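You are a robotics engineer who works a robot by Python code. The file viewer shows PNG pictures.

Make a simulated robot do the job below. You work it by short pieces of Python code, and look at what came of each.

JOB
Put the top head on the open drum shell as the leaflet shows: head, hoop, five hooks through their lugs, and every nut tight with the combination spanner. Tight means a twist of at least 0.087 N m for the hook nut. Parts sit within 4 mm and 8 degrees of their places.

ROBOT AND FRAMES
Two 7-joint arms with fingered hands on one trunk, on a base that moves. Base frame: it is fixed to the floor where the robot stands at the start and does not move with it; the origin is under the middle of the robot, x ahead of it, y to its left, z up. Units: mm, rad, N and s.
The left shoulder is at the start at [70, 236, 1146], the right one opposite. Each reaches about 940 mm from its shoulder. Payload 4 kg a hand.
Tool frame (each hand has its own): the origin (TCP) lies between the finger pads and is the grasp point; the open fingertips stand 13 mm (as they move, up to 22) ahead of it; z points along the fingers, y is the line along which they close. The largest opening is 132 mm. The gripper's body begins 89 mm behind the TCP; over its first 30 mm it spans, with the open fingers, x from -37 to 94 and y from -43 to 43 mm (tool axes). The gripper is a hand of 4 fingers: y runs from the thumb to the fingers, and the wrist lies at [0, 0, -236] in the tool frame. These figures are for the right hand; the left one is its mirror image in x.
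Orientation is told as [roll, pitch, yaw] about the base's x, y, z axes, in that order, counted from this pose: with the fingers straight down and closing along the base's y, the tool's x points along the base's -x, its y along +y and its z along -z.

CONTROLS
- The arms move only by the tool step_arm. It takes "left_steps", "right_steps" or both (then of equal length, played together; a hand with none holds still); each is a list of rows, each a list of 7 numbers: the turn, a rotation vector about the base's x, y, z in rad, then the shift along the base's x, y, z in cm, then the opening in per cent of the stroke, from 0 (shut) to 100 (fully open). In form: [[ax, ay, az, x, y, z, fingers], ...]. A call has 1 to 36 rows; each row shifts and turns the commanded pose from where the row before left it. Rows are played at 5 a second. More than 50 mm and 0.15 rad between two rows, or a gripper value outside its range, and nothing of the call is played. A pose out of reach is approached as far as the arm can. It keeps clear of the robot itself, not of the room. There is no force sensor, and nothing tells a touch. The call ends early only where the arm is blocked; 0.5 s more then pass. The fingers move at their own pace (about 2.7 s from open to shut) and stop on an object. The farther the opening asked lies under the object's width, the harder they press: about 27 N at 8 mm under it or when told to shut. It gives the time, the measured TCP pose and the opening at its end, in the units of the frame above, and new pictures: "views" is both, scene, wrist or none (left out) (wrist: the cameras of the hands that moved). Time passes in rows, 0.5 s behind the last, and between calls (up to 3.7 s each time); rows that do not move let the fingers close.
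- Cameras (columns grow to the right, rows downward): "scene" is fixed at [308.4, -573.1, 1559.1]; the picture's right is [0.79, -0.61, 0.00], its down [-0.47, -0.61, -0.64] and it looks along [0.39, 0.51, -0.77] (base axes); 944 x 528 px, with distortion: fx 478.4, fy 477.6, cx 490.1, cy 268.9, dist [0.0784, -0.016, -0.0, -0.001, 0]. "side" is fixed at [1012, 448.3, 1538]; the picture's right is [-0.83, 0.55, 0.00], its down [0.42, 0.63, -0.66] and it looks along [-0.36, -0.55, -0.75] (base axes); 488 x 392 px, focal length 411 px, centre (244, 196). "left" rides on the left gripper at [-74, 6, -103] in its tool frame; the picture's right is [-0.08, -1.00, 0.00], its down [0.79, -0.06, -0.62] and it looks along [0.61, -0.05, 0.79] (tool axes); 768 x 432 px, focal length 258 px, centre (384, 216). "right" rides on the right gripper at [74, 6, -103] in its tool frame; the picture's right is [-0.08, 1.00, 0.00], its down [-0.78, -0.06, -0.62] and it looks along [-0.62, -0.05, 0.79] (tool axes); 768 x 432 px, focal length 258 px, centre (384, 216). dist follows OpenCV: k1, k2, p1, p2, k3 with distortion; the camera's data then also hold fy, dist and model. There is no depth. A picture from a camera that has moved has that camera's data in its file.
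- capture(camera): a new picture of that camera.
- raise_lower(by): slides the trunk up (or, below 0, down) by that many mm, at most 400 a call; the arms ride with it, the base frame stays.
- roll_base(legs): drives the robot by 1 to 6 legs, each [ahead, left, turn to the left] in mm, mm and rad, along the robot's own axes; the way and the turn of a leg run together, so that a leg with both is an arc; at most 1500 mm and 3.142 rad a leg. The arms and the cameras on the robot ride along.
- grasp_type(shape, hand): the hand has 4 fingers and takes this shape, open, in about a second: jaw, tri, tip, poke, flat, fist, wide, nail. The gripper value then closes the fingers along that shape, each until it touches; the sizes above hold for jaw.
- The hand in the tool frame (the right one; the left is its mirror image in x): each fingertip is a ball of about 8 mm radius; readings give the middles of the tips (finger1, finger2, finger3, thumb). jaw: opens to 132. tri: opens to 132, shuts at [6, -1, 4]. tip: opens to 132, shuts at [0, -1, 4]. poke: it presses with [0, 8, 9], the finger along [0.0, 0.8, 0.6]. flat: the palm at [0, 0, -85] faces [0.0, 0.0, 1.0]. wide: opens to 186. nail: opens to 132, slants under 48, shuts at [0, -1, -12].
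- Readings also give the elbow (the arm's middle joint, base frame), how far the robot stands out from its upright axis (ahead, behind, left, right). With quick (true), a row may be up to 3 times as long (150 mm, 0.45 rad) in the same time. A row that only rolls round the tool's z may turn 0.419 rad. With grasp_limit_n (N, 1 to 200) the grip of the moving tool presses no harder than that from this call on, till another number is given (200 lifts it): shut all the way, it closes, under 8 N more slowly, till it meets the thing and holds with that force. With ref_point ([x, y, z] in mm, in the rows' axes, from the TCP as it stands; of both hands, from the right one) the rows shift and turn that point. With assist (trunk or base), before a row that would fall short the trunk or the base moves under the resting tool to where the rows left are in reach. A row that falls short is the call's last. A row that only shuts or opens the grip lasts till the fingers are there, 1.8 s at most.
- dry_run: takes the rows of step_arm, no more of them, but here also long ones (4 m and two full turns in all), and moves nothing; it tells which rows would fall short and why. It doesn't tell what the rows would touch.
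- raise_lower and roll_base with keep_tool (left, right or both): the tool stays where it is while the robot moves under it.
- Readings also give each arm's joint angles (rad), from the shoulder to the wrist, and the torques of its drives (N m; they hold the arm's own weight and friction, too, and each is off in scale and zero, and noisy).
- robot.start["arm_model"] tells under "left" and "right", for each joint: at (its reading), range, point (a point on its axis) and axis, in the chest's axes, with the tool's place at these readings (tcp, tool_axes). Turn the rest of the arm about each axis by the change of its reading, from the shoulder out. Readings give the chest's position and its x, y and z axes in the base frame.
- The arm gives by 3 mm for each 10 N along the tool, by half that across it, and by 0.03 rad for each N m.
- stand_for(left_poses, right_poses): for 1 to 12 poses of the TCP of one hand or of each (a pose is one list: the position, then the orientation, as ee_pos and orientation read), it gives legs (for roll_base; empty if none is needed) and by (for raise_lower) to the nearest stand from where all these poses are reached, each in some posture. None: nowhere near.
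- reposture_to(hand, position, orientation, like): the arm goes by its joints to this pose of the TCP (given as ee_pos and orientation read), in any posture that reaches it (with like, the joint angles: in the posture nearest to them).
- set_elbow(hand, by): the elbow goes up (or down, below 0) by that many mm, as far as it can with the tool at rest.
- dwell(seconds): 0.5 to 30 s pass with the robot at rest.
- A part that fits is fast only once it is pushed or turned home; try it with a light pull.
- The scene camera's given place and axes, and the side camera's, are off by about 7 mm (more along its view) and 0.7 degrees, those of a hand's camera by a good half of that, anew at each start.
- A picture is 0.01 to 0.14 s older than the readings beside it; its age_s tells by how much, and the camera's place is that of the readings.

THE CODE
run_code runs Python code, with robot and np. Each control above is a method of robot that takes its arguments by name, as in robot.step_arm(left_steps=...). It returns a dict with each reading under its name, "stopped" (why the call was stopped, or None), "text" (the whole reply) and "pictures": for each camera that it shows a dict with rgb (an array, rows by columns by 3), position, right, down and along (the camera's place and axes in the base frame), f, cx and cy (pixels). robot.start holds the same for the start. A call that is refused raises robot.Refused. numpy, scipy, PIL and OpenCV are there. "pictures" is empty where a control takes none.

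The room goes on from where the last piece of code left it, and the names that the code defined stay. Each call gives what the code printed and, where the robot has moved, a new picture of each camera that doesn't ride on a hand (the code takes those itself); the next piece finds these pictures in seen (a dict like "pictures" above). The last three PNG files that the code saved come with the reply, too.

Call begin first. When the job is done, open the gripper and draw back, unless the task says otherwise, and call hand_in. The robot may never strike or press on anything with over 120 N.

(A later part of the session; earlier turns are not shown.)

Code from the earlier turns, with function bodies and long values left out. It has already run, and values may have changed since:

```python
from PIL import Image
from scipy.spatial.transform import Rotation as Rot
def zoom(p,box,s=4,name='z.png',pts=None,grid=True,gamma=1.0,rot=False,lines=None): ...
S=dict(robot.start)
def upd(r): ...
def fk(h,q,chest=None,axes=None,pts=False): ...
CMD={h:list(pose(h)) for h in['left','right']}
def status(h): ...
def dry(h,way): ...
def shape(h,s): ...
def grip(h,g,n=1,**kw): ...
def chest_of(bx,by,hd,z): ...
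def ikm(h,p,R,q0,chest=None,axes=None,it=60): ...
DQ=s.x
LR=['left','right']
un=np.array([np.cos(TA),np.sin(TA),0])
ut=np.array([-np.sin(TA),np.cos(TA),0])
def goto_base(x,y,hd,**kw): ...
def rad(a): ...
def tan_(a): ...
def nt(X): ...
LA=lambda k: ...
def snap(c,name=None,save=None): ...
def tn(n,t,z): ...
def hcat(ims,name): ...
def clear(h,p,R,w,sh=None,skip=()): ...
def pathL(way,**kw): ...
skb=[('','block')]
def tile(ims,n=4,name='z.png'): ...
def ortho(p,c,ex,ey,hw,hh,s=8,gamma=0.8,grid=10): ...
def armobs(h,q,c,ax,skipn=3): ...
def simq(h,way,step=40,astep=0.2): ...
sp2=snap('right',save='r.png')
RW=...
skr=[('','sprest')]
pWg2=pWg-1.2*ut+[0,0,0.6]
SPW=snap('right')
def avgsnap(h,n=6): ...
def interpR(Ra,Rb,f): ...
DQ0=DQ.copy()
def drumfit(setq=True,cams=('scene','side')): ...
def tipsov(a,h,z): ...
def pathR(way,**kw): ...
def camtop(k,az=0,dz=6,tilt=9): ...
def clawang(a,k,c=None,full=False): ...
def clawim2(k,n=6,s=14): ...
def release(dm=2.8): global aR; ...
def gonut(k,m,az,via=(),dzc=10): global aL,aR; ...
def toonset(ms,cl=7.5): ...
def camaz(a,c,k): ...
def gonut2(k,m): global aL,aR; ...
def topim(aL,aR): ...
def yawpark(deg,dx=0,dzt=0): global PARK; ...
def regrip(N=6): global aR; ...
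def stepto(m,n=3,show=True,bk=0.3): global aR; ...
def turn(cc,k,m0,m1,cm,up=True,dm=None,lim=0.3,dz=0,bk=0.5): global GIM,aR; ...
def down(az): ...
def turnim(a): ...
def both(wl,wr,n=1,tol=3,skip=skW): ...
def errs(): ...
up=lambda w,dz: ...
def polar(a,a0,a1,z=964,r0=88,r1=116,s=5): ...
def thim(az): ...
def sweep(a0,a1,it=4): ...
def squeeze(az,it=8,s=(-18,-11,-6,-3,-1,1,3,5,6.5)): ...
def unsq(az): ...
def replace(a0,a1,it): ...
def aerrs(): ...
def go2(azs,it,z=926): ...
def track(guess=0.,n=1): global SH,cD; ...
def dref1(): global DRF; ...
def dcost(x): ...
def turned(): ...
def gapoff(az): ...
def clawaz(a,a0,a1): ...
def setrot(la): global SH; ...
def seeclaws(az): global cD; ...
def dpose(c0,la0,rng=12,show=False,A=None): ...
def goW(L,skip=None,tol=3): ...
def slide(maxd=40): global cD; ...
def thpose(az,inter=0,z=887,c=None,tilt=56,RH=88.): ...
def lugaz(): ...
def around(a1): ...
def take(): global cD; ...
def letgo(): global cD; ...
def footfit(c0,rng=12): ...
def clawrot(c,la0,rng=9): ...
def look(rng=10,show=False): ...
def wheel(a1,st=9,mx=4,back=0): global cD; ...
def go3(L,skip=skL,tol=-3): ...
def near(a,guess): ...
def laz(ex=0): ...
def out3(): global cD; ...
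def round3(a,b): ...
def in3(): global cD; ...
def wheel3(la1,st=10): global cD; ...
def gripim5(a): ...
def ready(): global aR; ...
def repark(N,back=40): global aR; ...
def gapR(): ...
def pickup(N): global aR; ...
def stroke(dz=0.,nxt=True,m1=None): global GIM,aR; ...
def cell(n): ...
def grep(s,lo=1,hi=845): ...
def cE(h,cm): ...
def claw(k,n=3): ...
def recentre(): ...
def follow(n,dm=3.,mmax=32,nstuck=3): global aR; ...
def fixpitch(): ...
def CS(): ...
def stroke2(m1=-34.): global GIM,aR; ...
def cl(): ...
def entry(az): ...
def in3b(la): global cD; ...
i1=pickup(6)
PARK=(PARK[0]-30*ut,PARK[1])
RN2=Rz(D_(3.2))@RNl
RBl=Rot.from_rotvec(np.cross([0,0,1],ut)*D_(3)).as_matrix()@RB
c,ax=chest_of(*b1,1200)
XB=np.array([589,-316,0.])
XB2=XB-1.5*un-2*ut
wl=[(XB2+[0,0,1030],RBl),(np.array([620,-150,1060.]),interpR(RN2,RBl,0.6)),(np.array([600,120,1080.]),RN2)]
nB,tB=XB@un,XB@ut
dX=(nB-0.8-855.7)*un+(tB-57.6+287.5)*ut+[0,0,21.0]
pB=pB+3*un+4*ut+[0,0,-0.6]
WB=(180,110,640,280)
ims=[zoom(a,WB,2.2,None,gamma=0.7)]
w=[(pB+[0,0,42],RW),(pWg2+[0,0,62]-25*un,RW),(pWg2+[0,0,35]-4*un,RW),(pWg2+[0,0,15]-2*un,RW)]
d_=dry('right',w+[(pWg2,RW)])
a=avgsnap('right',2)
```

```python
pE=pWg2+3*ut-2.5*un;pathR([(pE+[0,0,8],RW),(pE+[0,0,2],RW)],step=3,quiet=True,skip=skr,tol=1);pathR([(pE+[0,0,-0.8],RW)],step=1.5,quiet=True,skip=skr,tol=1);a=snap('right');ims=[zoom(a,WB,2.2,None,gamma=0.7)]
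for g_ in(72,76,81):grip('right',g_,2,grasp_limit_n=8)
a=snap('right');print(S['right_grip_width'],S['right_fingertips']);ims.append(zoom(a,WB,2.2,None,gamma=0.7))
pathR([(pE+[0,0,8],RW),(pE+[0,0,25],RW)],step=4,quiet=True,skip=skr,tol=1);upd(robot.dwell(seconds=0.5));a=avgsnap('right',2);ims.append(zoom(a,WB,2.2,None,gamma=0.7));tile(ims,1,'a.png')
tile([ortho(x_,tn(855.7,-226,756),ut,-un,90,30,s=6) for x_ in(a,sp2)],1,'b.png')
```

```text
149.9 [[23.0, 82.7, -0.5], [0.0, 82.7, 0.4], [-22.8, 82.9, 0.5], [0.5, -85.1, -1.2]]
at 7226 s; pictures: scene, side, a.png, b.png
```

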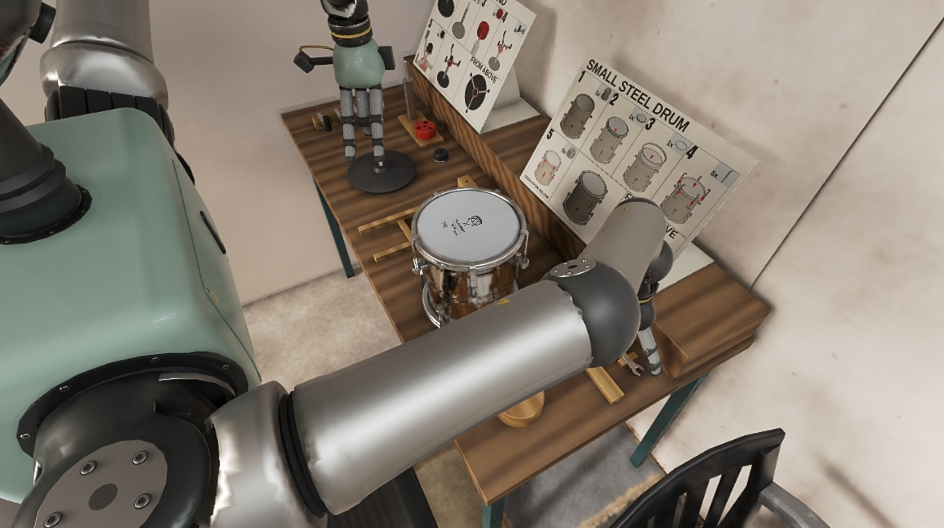

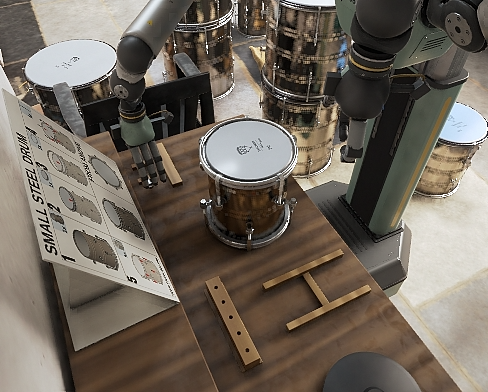

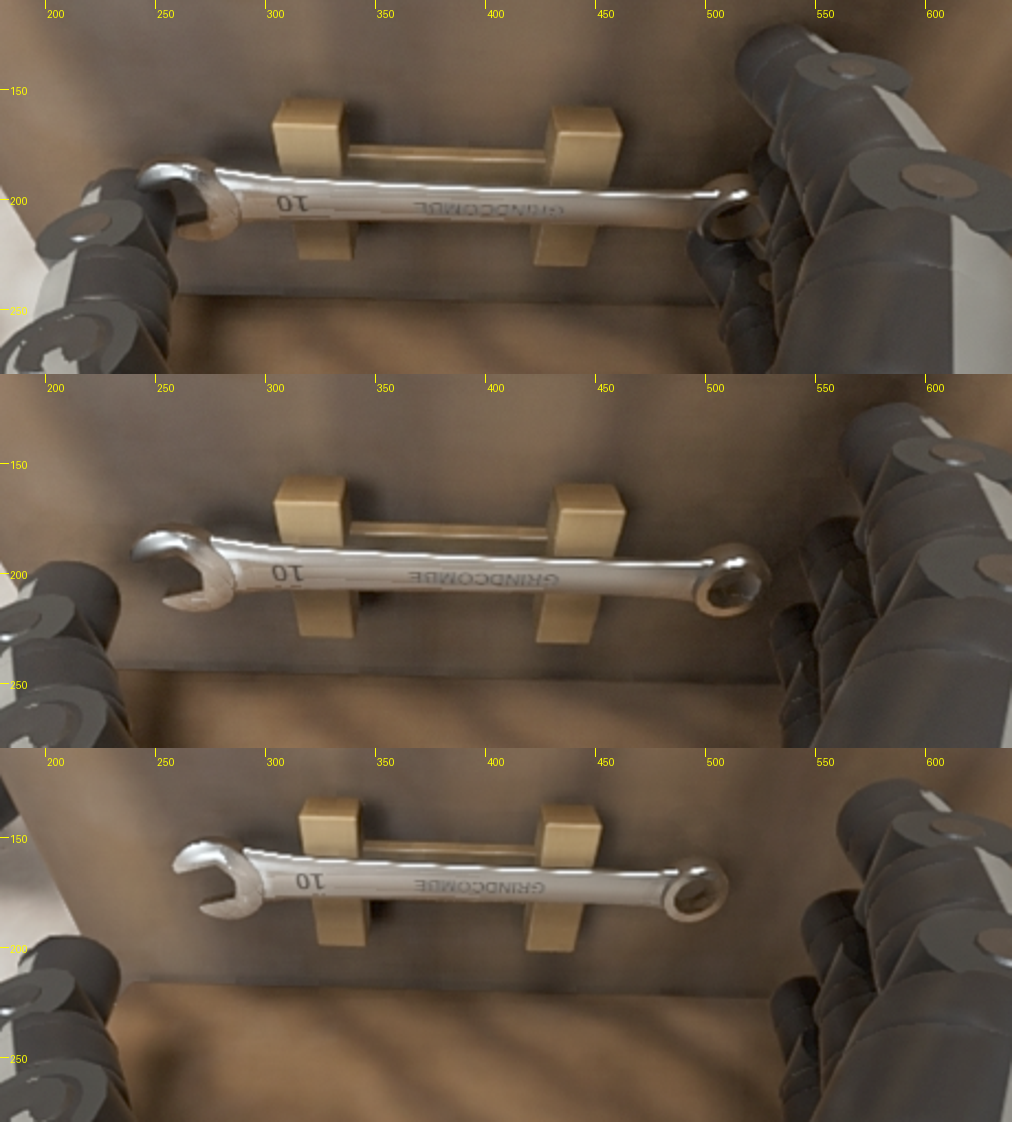

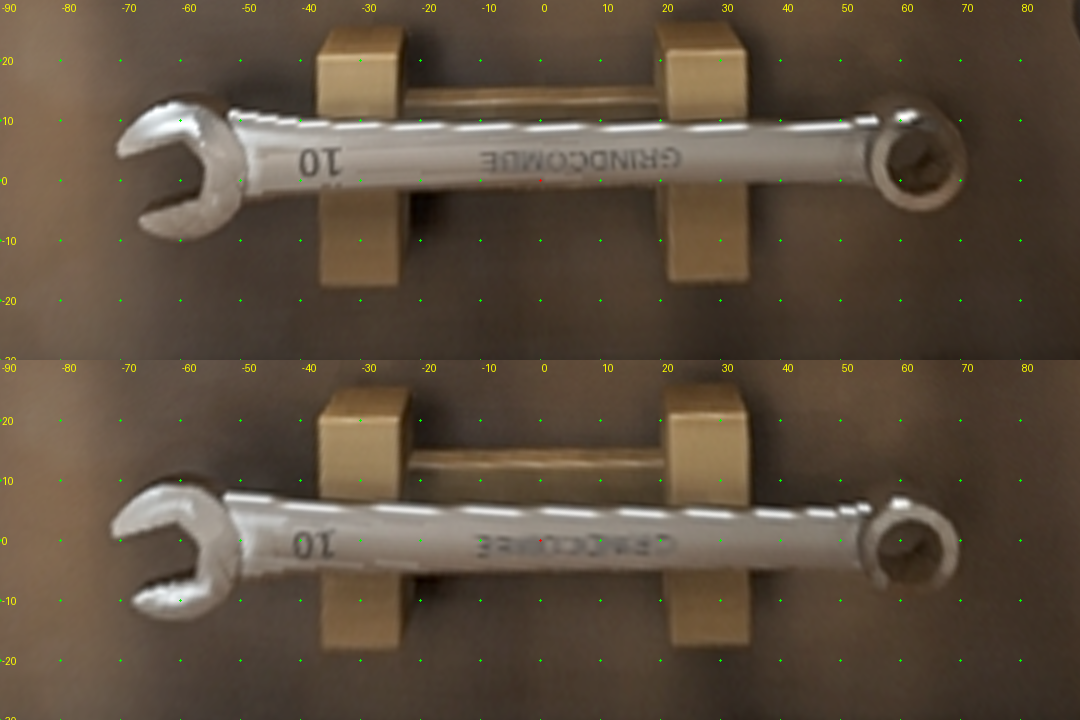

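```python
w=[(pE+[0,0,45]-5*un,RW),(pE+[0,0,115]-45*un,RW),(np.array([640,-420,1010.]),RW)];d_=dry('right',w);print(d_[:40],simq('right',w));assert d_.startswith('every');pathR(w,step=25,quiet=True,skip=skr,tol=2)
shape('right','jaw');w=[(np.array([600,-520,1050.]),RW)];d_=dry('right',w);print(d_[:40],simq('right',w))
if d_.startswith('every'):pathR(w,step=30,quiet=True)
shape('left','jaw');grip('left',12,6,grasp_limit_n=200);drumfit(setq=False);print(DQ[:2]-DQ0[:2],np.degrees(DQ[4]-DQ0[4]))
ims=[];CL={}
for k in(4,3,2,1,0):
    best=None
    for az in range(-180,180,30):
        p_,R_=camtop(k,az,dz=22);yaw=np.degrees(np.arctan2(R_[1,0],R_[0,0]))
        if not -100<yaw<40:continue
        wl=[(np.r_[CMD['left'][0][:2],1045],CMD['left'][1]),(np.r_[p_[:2],1045],R_),(p_,R_)];s_=simq('left',wl);c_=clear('left',p_,R_,16);sc=min(s_[0][0],0.3)-abs(az)/1500
        if c_[0]>15 and s_[1][0]>25 and s_[0][0]>0.05 and(best is None or sc>best[0]):best=(sc,az,wl)
    if best is None or not dry('left',best[2]).startswith('every'):print(k,'no view');continue
    pathL(best[2],step=40,quiet=True);upd(robot.dwell(seconds=0.5));t,x,im=clawim2(k,5,12);CL[k]=(t,x);print(k,best[1],t,x);ims.append(im)
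tile(ims,5,'a.png')
```

```text
every row is in reach
right fingertips a ((0.29, 5, 9), (46, 'leaflet', 24), array([ 2.3 ,  0.61, -2.21,  1.9 , -1.18,  0.44,  1.08]))
every row is in reach
right fingertips a ((0.16, 5, 2), (279, 'chair', 24), array([ 2.5 ,  0.83, -2.34,  1.93, -1.31,  0.49,  0.82]))
drum shift [ 3.7 -7.7] deg -2.52 cost 3.423 [array([ 3.2, -7.4, -3.3]), array([ 3.8, -7.5, -4.8])]
[ 3.282 -6.559] -3.9409910510704047
hand-hand (430.1, 'fin', 'findist')
4 0 (0.5, -1.25) 0.5
hand-hand (298.0, 'box', 'fin')
3 -90 (-1.25, 0.5) -0.2
2 no view
hand-hand (223.1, 'fin', 'fin')
1 0 (2.0, 2.25) -3.0
hand-hand (223.1, 'fin', 'fin')
0 0 (3.5, 3.5) -2.2
at 7250 s; pictures: scene, side, a.png
```

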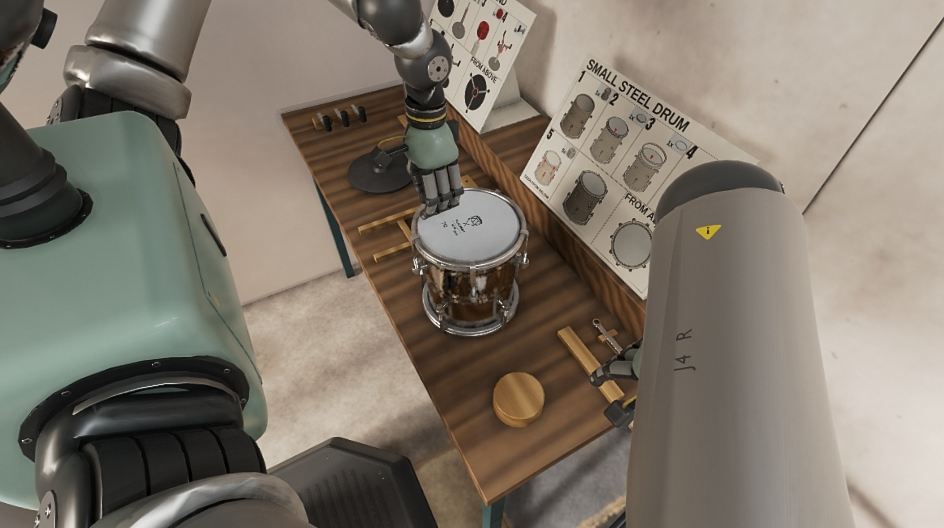

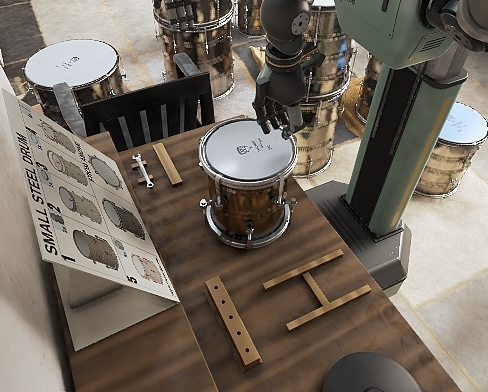

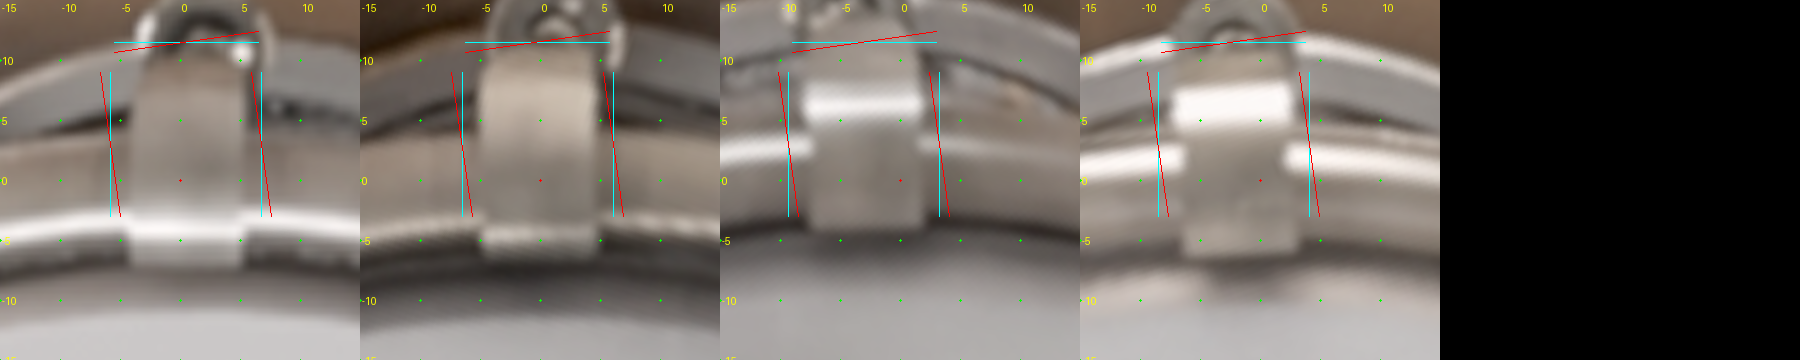

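```python
wl=[(np.r_[CMD['left'][0][:2],1060],CMD['left'][1]),(np.array([600,150,1070.]),CMD['left'][1])];d_=dry('left',wl);print(d_[:40],simq('left',wl));assert d_.startswith('every');pathL(wl,step=40,quiet=True)
grip('right',15,6,grasp_limit_n=200);X2=np.r_[DQ[:2],963]+98.4*rad(LA(2));R_=Rot.from_euler('y',0.15).as_matrix()@down(180);cam=np.array([74,6,-103.]);p_=X2+[0,0,150]-R_@cam+[-12,0,0]
w=[(np.array([680,-330,1060.]),R_),(np.r_[p_[:2],1060],R_),(p_,R_)];d_=dry('right',w);s_=simq('right',w);print(np.round(p_),d_[:40],s_,clear('right',p_,R_,20));assert d_.startswith('every') and s_[1][0]>20
pathR(w,step=35,quiet=True);upd(robot.dwell(seconds=0.5));a=avgsnap('right',5);print(clawang(a,2));i1=ortho(a,X2,-tan_(LA(2)),rad(LA(2)),15,15,s=16,grid=5,gamma=0.7)
c=np.r_[DQ[:2],963];p_=c+[-75,0,175]-down(180)@cam;w=[(p_,down(180))];d_=dry('right',w);print(np.round(p_),d_[:40],simq('right',w))
if d_.startswith('every'):pathR(w,step=35,quiet=True)
upd(robot.dwell(seconds=0.5));a=avgsnap('right',3);hcat([i1,ortho(a,c,np.array([0,-1.,0]),np.array([1.,0,0]),125,125,s=3,grid=1000,gamma=0.8)],'a.png')
```

```text
every row is in reach
left fingertips at ((-0.0, 5, 6), (144, 'shell', 24), array([ 2.76,  0.99, -2.48,  2.08, -1.47,  0.64,  0.98]))
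hand-hand (344.3, 'fin', 'fin')
[ 766. -152. 1000.] right hand would fall short: row 2, 3 (r ((-0.12, 3, 10), (112, 'hook2', 24), array([ 2.08, -0.42, -2.64,  0.8 , -0.76,  1.31,  1.32])) (27.4, 'fintip', 'hoop')
Traceback (most recent call last):
  File "code913", line 3, in <module>
    w=[(np.array([680,-330,1060.]),R_),(np.r_[p_[:2],1060],R_),(p_,R_)];d_=dry('right',w);s_=simq('right',w);print(np.round(p_),d_[:40],s_,clear('right',p_,R_,20));assert d_.startswith('every') and s_[1][0]>20
                                                                                                                                                                           ^^^^^^^^^^^^^^^^^^^^^^^^^^^^^^^^^^^^^^
AssertionError
at 7256 s; pictures: scene, side
```

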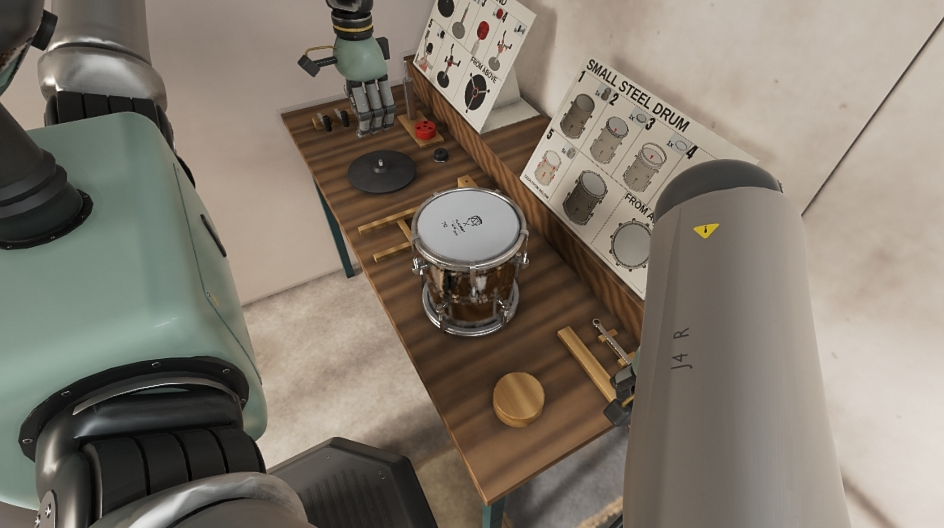

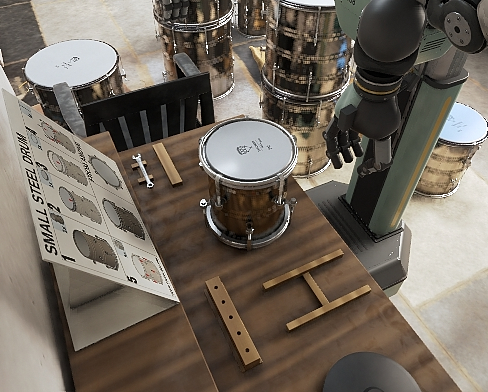

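```python
best=None;al=np.array([-0.62,-0.05,0.79]);ri=np.array([-0.08,1,0]);dn=np.array([-0.78,-0.06,-0.62])
for yaw in(120,150,180,210,240,270):
  for ry in(0,0.12):
    for rx in(-0.5,-0.25,0,0.25,0.5):
        R_=down(yaw)@Rot.from_euler('y',-ry).as_matrix()@Rot.from_euler('x',rx).as_matrix();C=X2+[0,0,135]+8*np.r_[R_[:2,0],0];p_=C-R_@cam;v=R_.T@(X2-C);u_,v_=258*v@ri/(v@al),258*v@dn/(v@al)
        if abs(v_)>185 or abs(u_)>250 or clear('right',p_,R_,20)[0]<15:continue
        q,mg,j=ikm('right',p_,R_,np.array(S['right_joint angles']),it=40)
        if mg>0.15 and armobs('right',q,None,None)[0]>30 and(best is None or min(mg,0.3)-abs(rx)*0.2>best[0]):best=(min(mg,0.3)-abs(rx)*0.2,yaw,ry,rx,p_,R_)
print(best[:5]);p_,R_=best[4:];w=[(np.array([680,-330,1050.]),interpR(CMD['right'][1],R_,0.6)),(p_+[0,0,25],R_),(p_,R_)];d_=dry('right',w);s_=simq('right',w);print(d_[:60],s_);assert d_.startswith('every') and s_[1][0]>20
pathR(w,step=35,quiet=True);upd(robot.dwell(seconds=0.5));a=avgsnap('right',5);print(clawang(a,2));i1=ortho(a,X2,-tan_(LA(2)),rad(LA(2)),15,15,s=16,grid=5,gamma=0.7)
hcat([i1,Image.fromarray(a['rgb'])],'a.png')
```

```text
(0.3, 120, 0, 0, array([ 748.512, -205.949,  995.   ]))
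every row is in reach
right fingertips at the last pose, as  ((0.19, 5, 0), (108, 'hook2', 24), array([ 2.11, -0.1 , -2.21,  1.19, -1.12,  0.75,  2.18]))
(-11.75, -1.2, 3.0)
at 7259 s; pictures: scene, side, a.png
```

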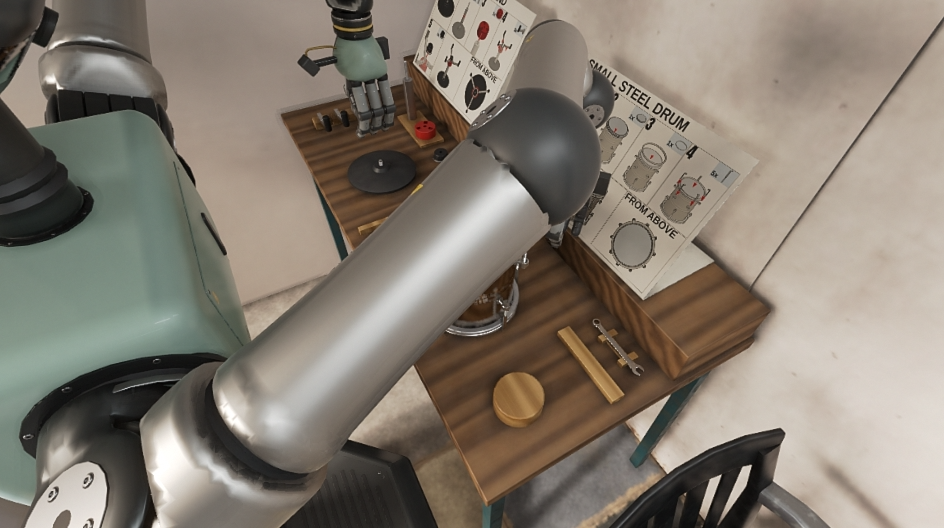

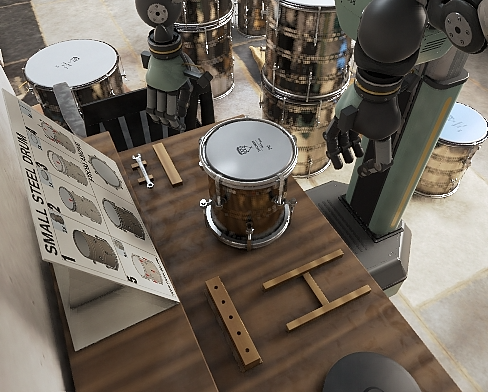

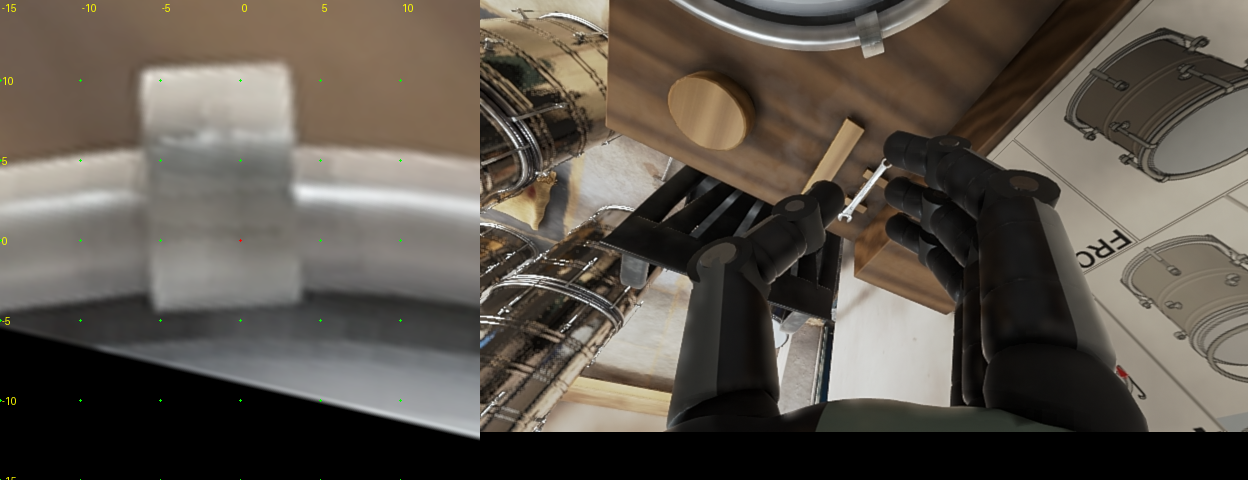

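```python
w=[(p_+[0,0,45],R_),(np.array([660,-340,1060.]),interpR(R_,RW,0.6)),(np.array([610,-440,1060.]),RW)];d_=dry('right',w);print(d_[:40],simq('right',w));assert d_.startswith('every');pathR(w,step=35,quiet=True)
grip('right',100,12,grasp_limit_n=200);grip('left',100,12,grasp_limit_n=200)
q={h:np.array(S[h+'_joint angles']) for h in LR};b0=np.array(S['robot x, y, heading']);b1=np.array([-40,-40,-0.1])
ok=True
for f in(0,0.33,0.66,1):
    c,ax=chest_of(*(b0+(b1-b0)*f),S['chest position'][2]);o=[armobs(h,q[h],c,ax)[:2] for h in LR];cl_=[clear(h,*fk(h,q[h],c,ax,True)[:2],132) for h in LR];print(f,o,cl_);ok&=min(x[0] for x in o+cl_)>25
if ok:goto_base(*b1)
print(status('left'));print(status('right'))
A0=robot.start['pictures'];print(list(A0));ims=[]
for k_ in('scene','side'):
    a1=avgsnap(k_,2)
    if k_ in A0:
        i0,i1=Image.fromarray(A0[k_]['rgb']),Image.fromarray(a1['rgb'].astype(np.uint8))
        if k_=='scene':tile([i0,i1],1,'a.png')
        else:hcat([i.resize((854,686),Image.LANCZOS) for i in(i0,i1)],'b.png')
```

```text
every row is in reach
right fingertips a ((0.27, 5, 9), (130, 'hook2', 24), array([ 2.49,  0.66, -2.28,  1.97, -1.2 ,  0.55,  1.06]))
0 [(208, 'hook4'), (301, 'hoop')] [(105.7, 'fintip', 'hook4'), (212.1, 'fintip', 'hoop')]
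0.33 [(246, 'hook4'), (277, 'hook1')] [(146.5, 'fintip', 'hoop'), (183.2, 'fintip', 'hook1')]
0.66 [(294, 'hoop'), (266, 'hook1')] [(202.2, 'fintip', 'hoop'), (169.1, 'fintip', 'hook1')]
1 [(350, 'hoop'), (270, 'hook1')] [(269.1, 'fintip', 'hoop'), (183.1, 'fintip', 'hook1')]
base None [-40.5, -39.4, -0.099] [[395.2, 269.7, 1069.4], [430.9, -320.6, 1059.0]]
left p=[ 395.2  269.7 1069.4] o=[ 0.039 -0.077 -3.102] w=131.9 err=[0. 0. 0.] aerr=[0. 0. 0.] q=[ 2.78  1.   -2.5   2.1  -1.47  0.65  0.98]
right p=[ 430.9 -320.6 1059. ] o=[ 0.    -0.058  0.016] w=131.1 err=[0. 0. 0.] aerr=[0. 0. 0.] q=[ 2.51  0.65 -2.3   1.98 -1.18  0.56  1.07]
['scene', 'right', 'left', 'side']
at 7274 s; pictures: scene, side, a.png, b.png
```

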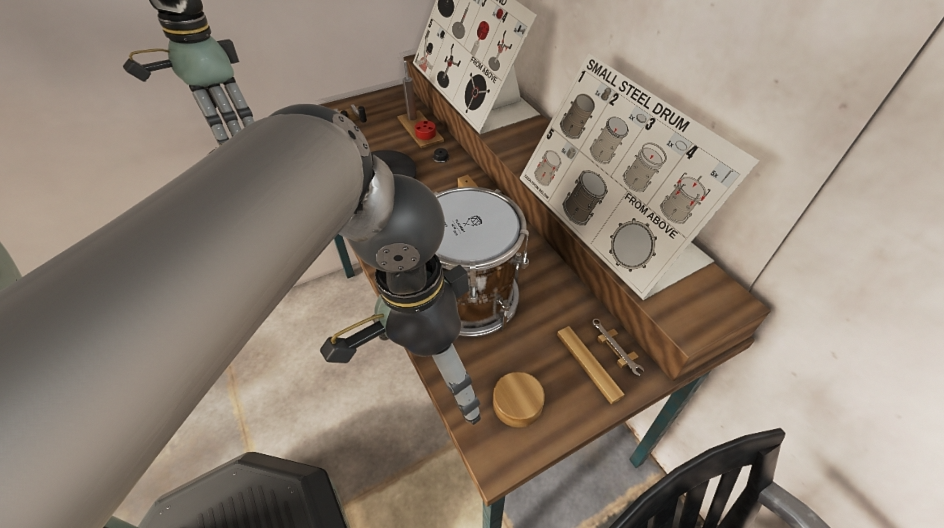

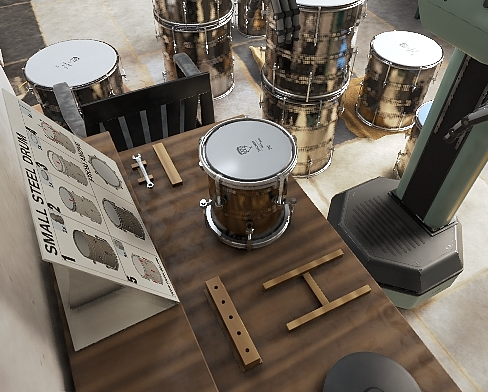

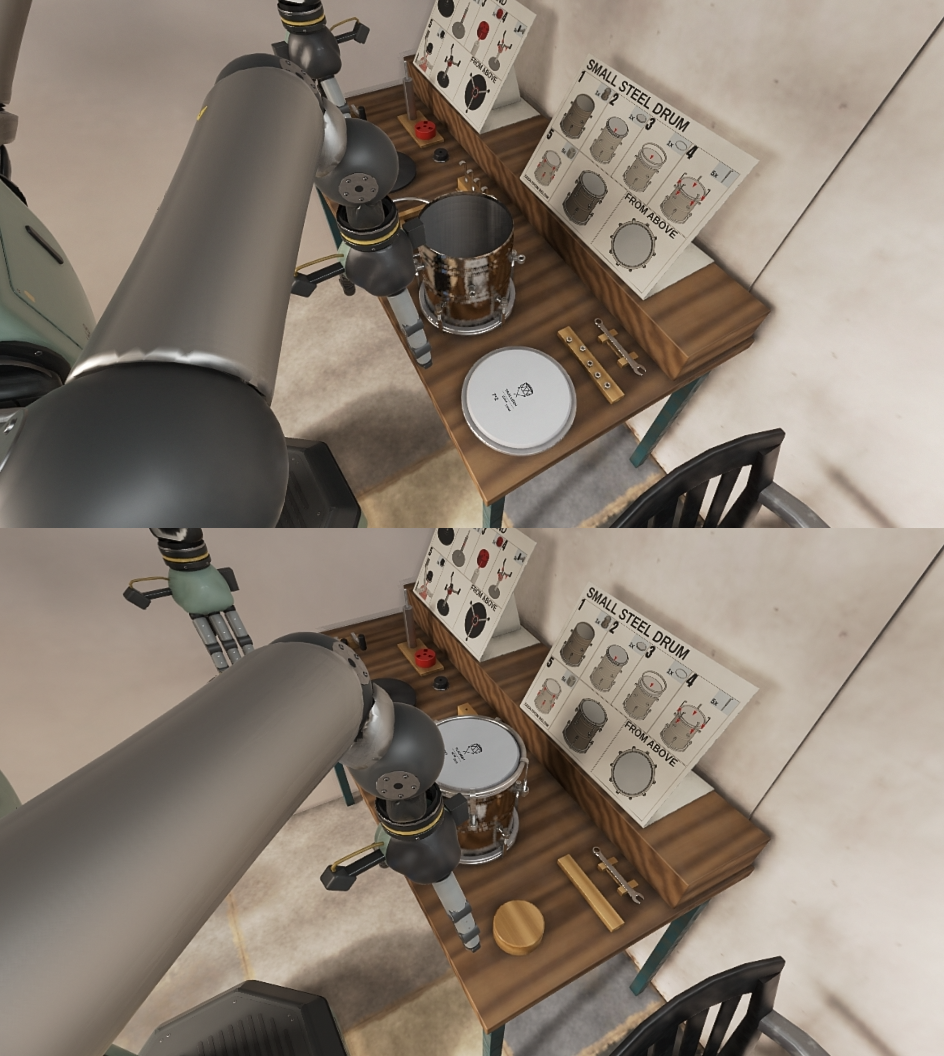

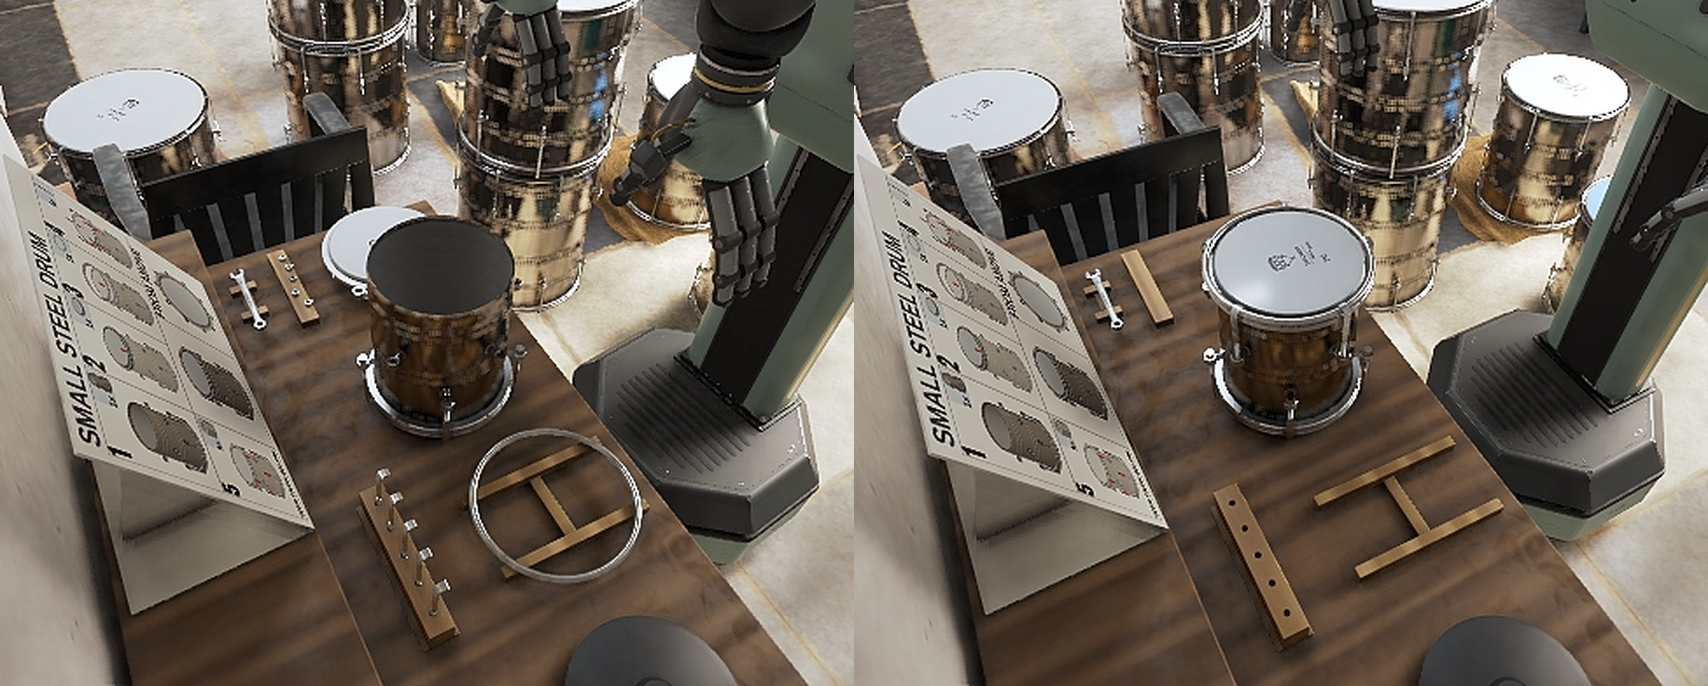

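Request:
hand_in()

```text
Handed in.
```

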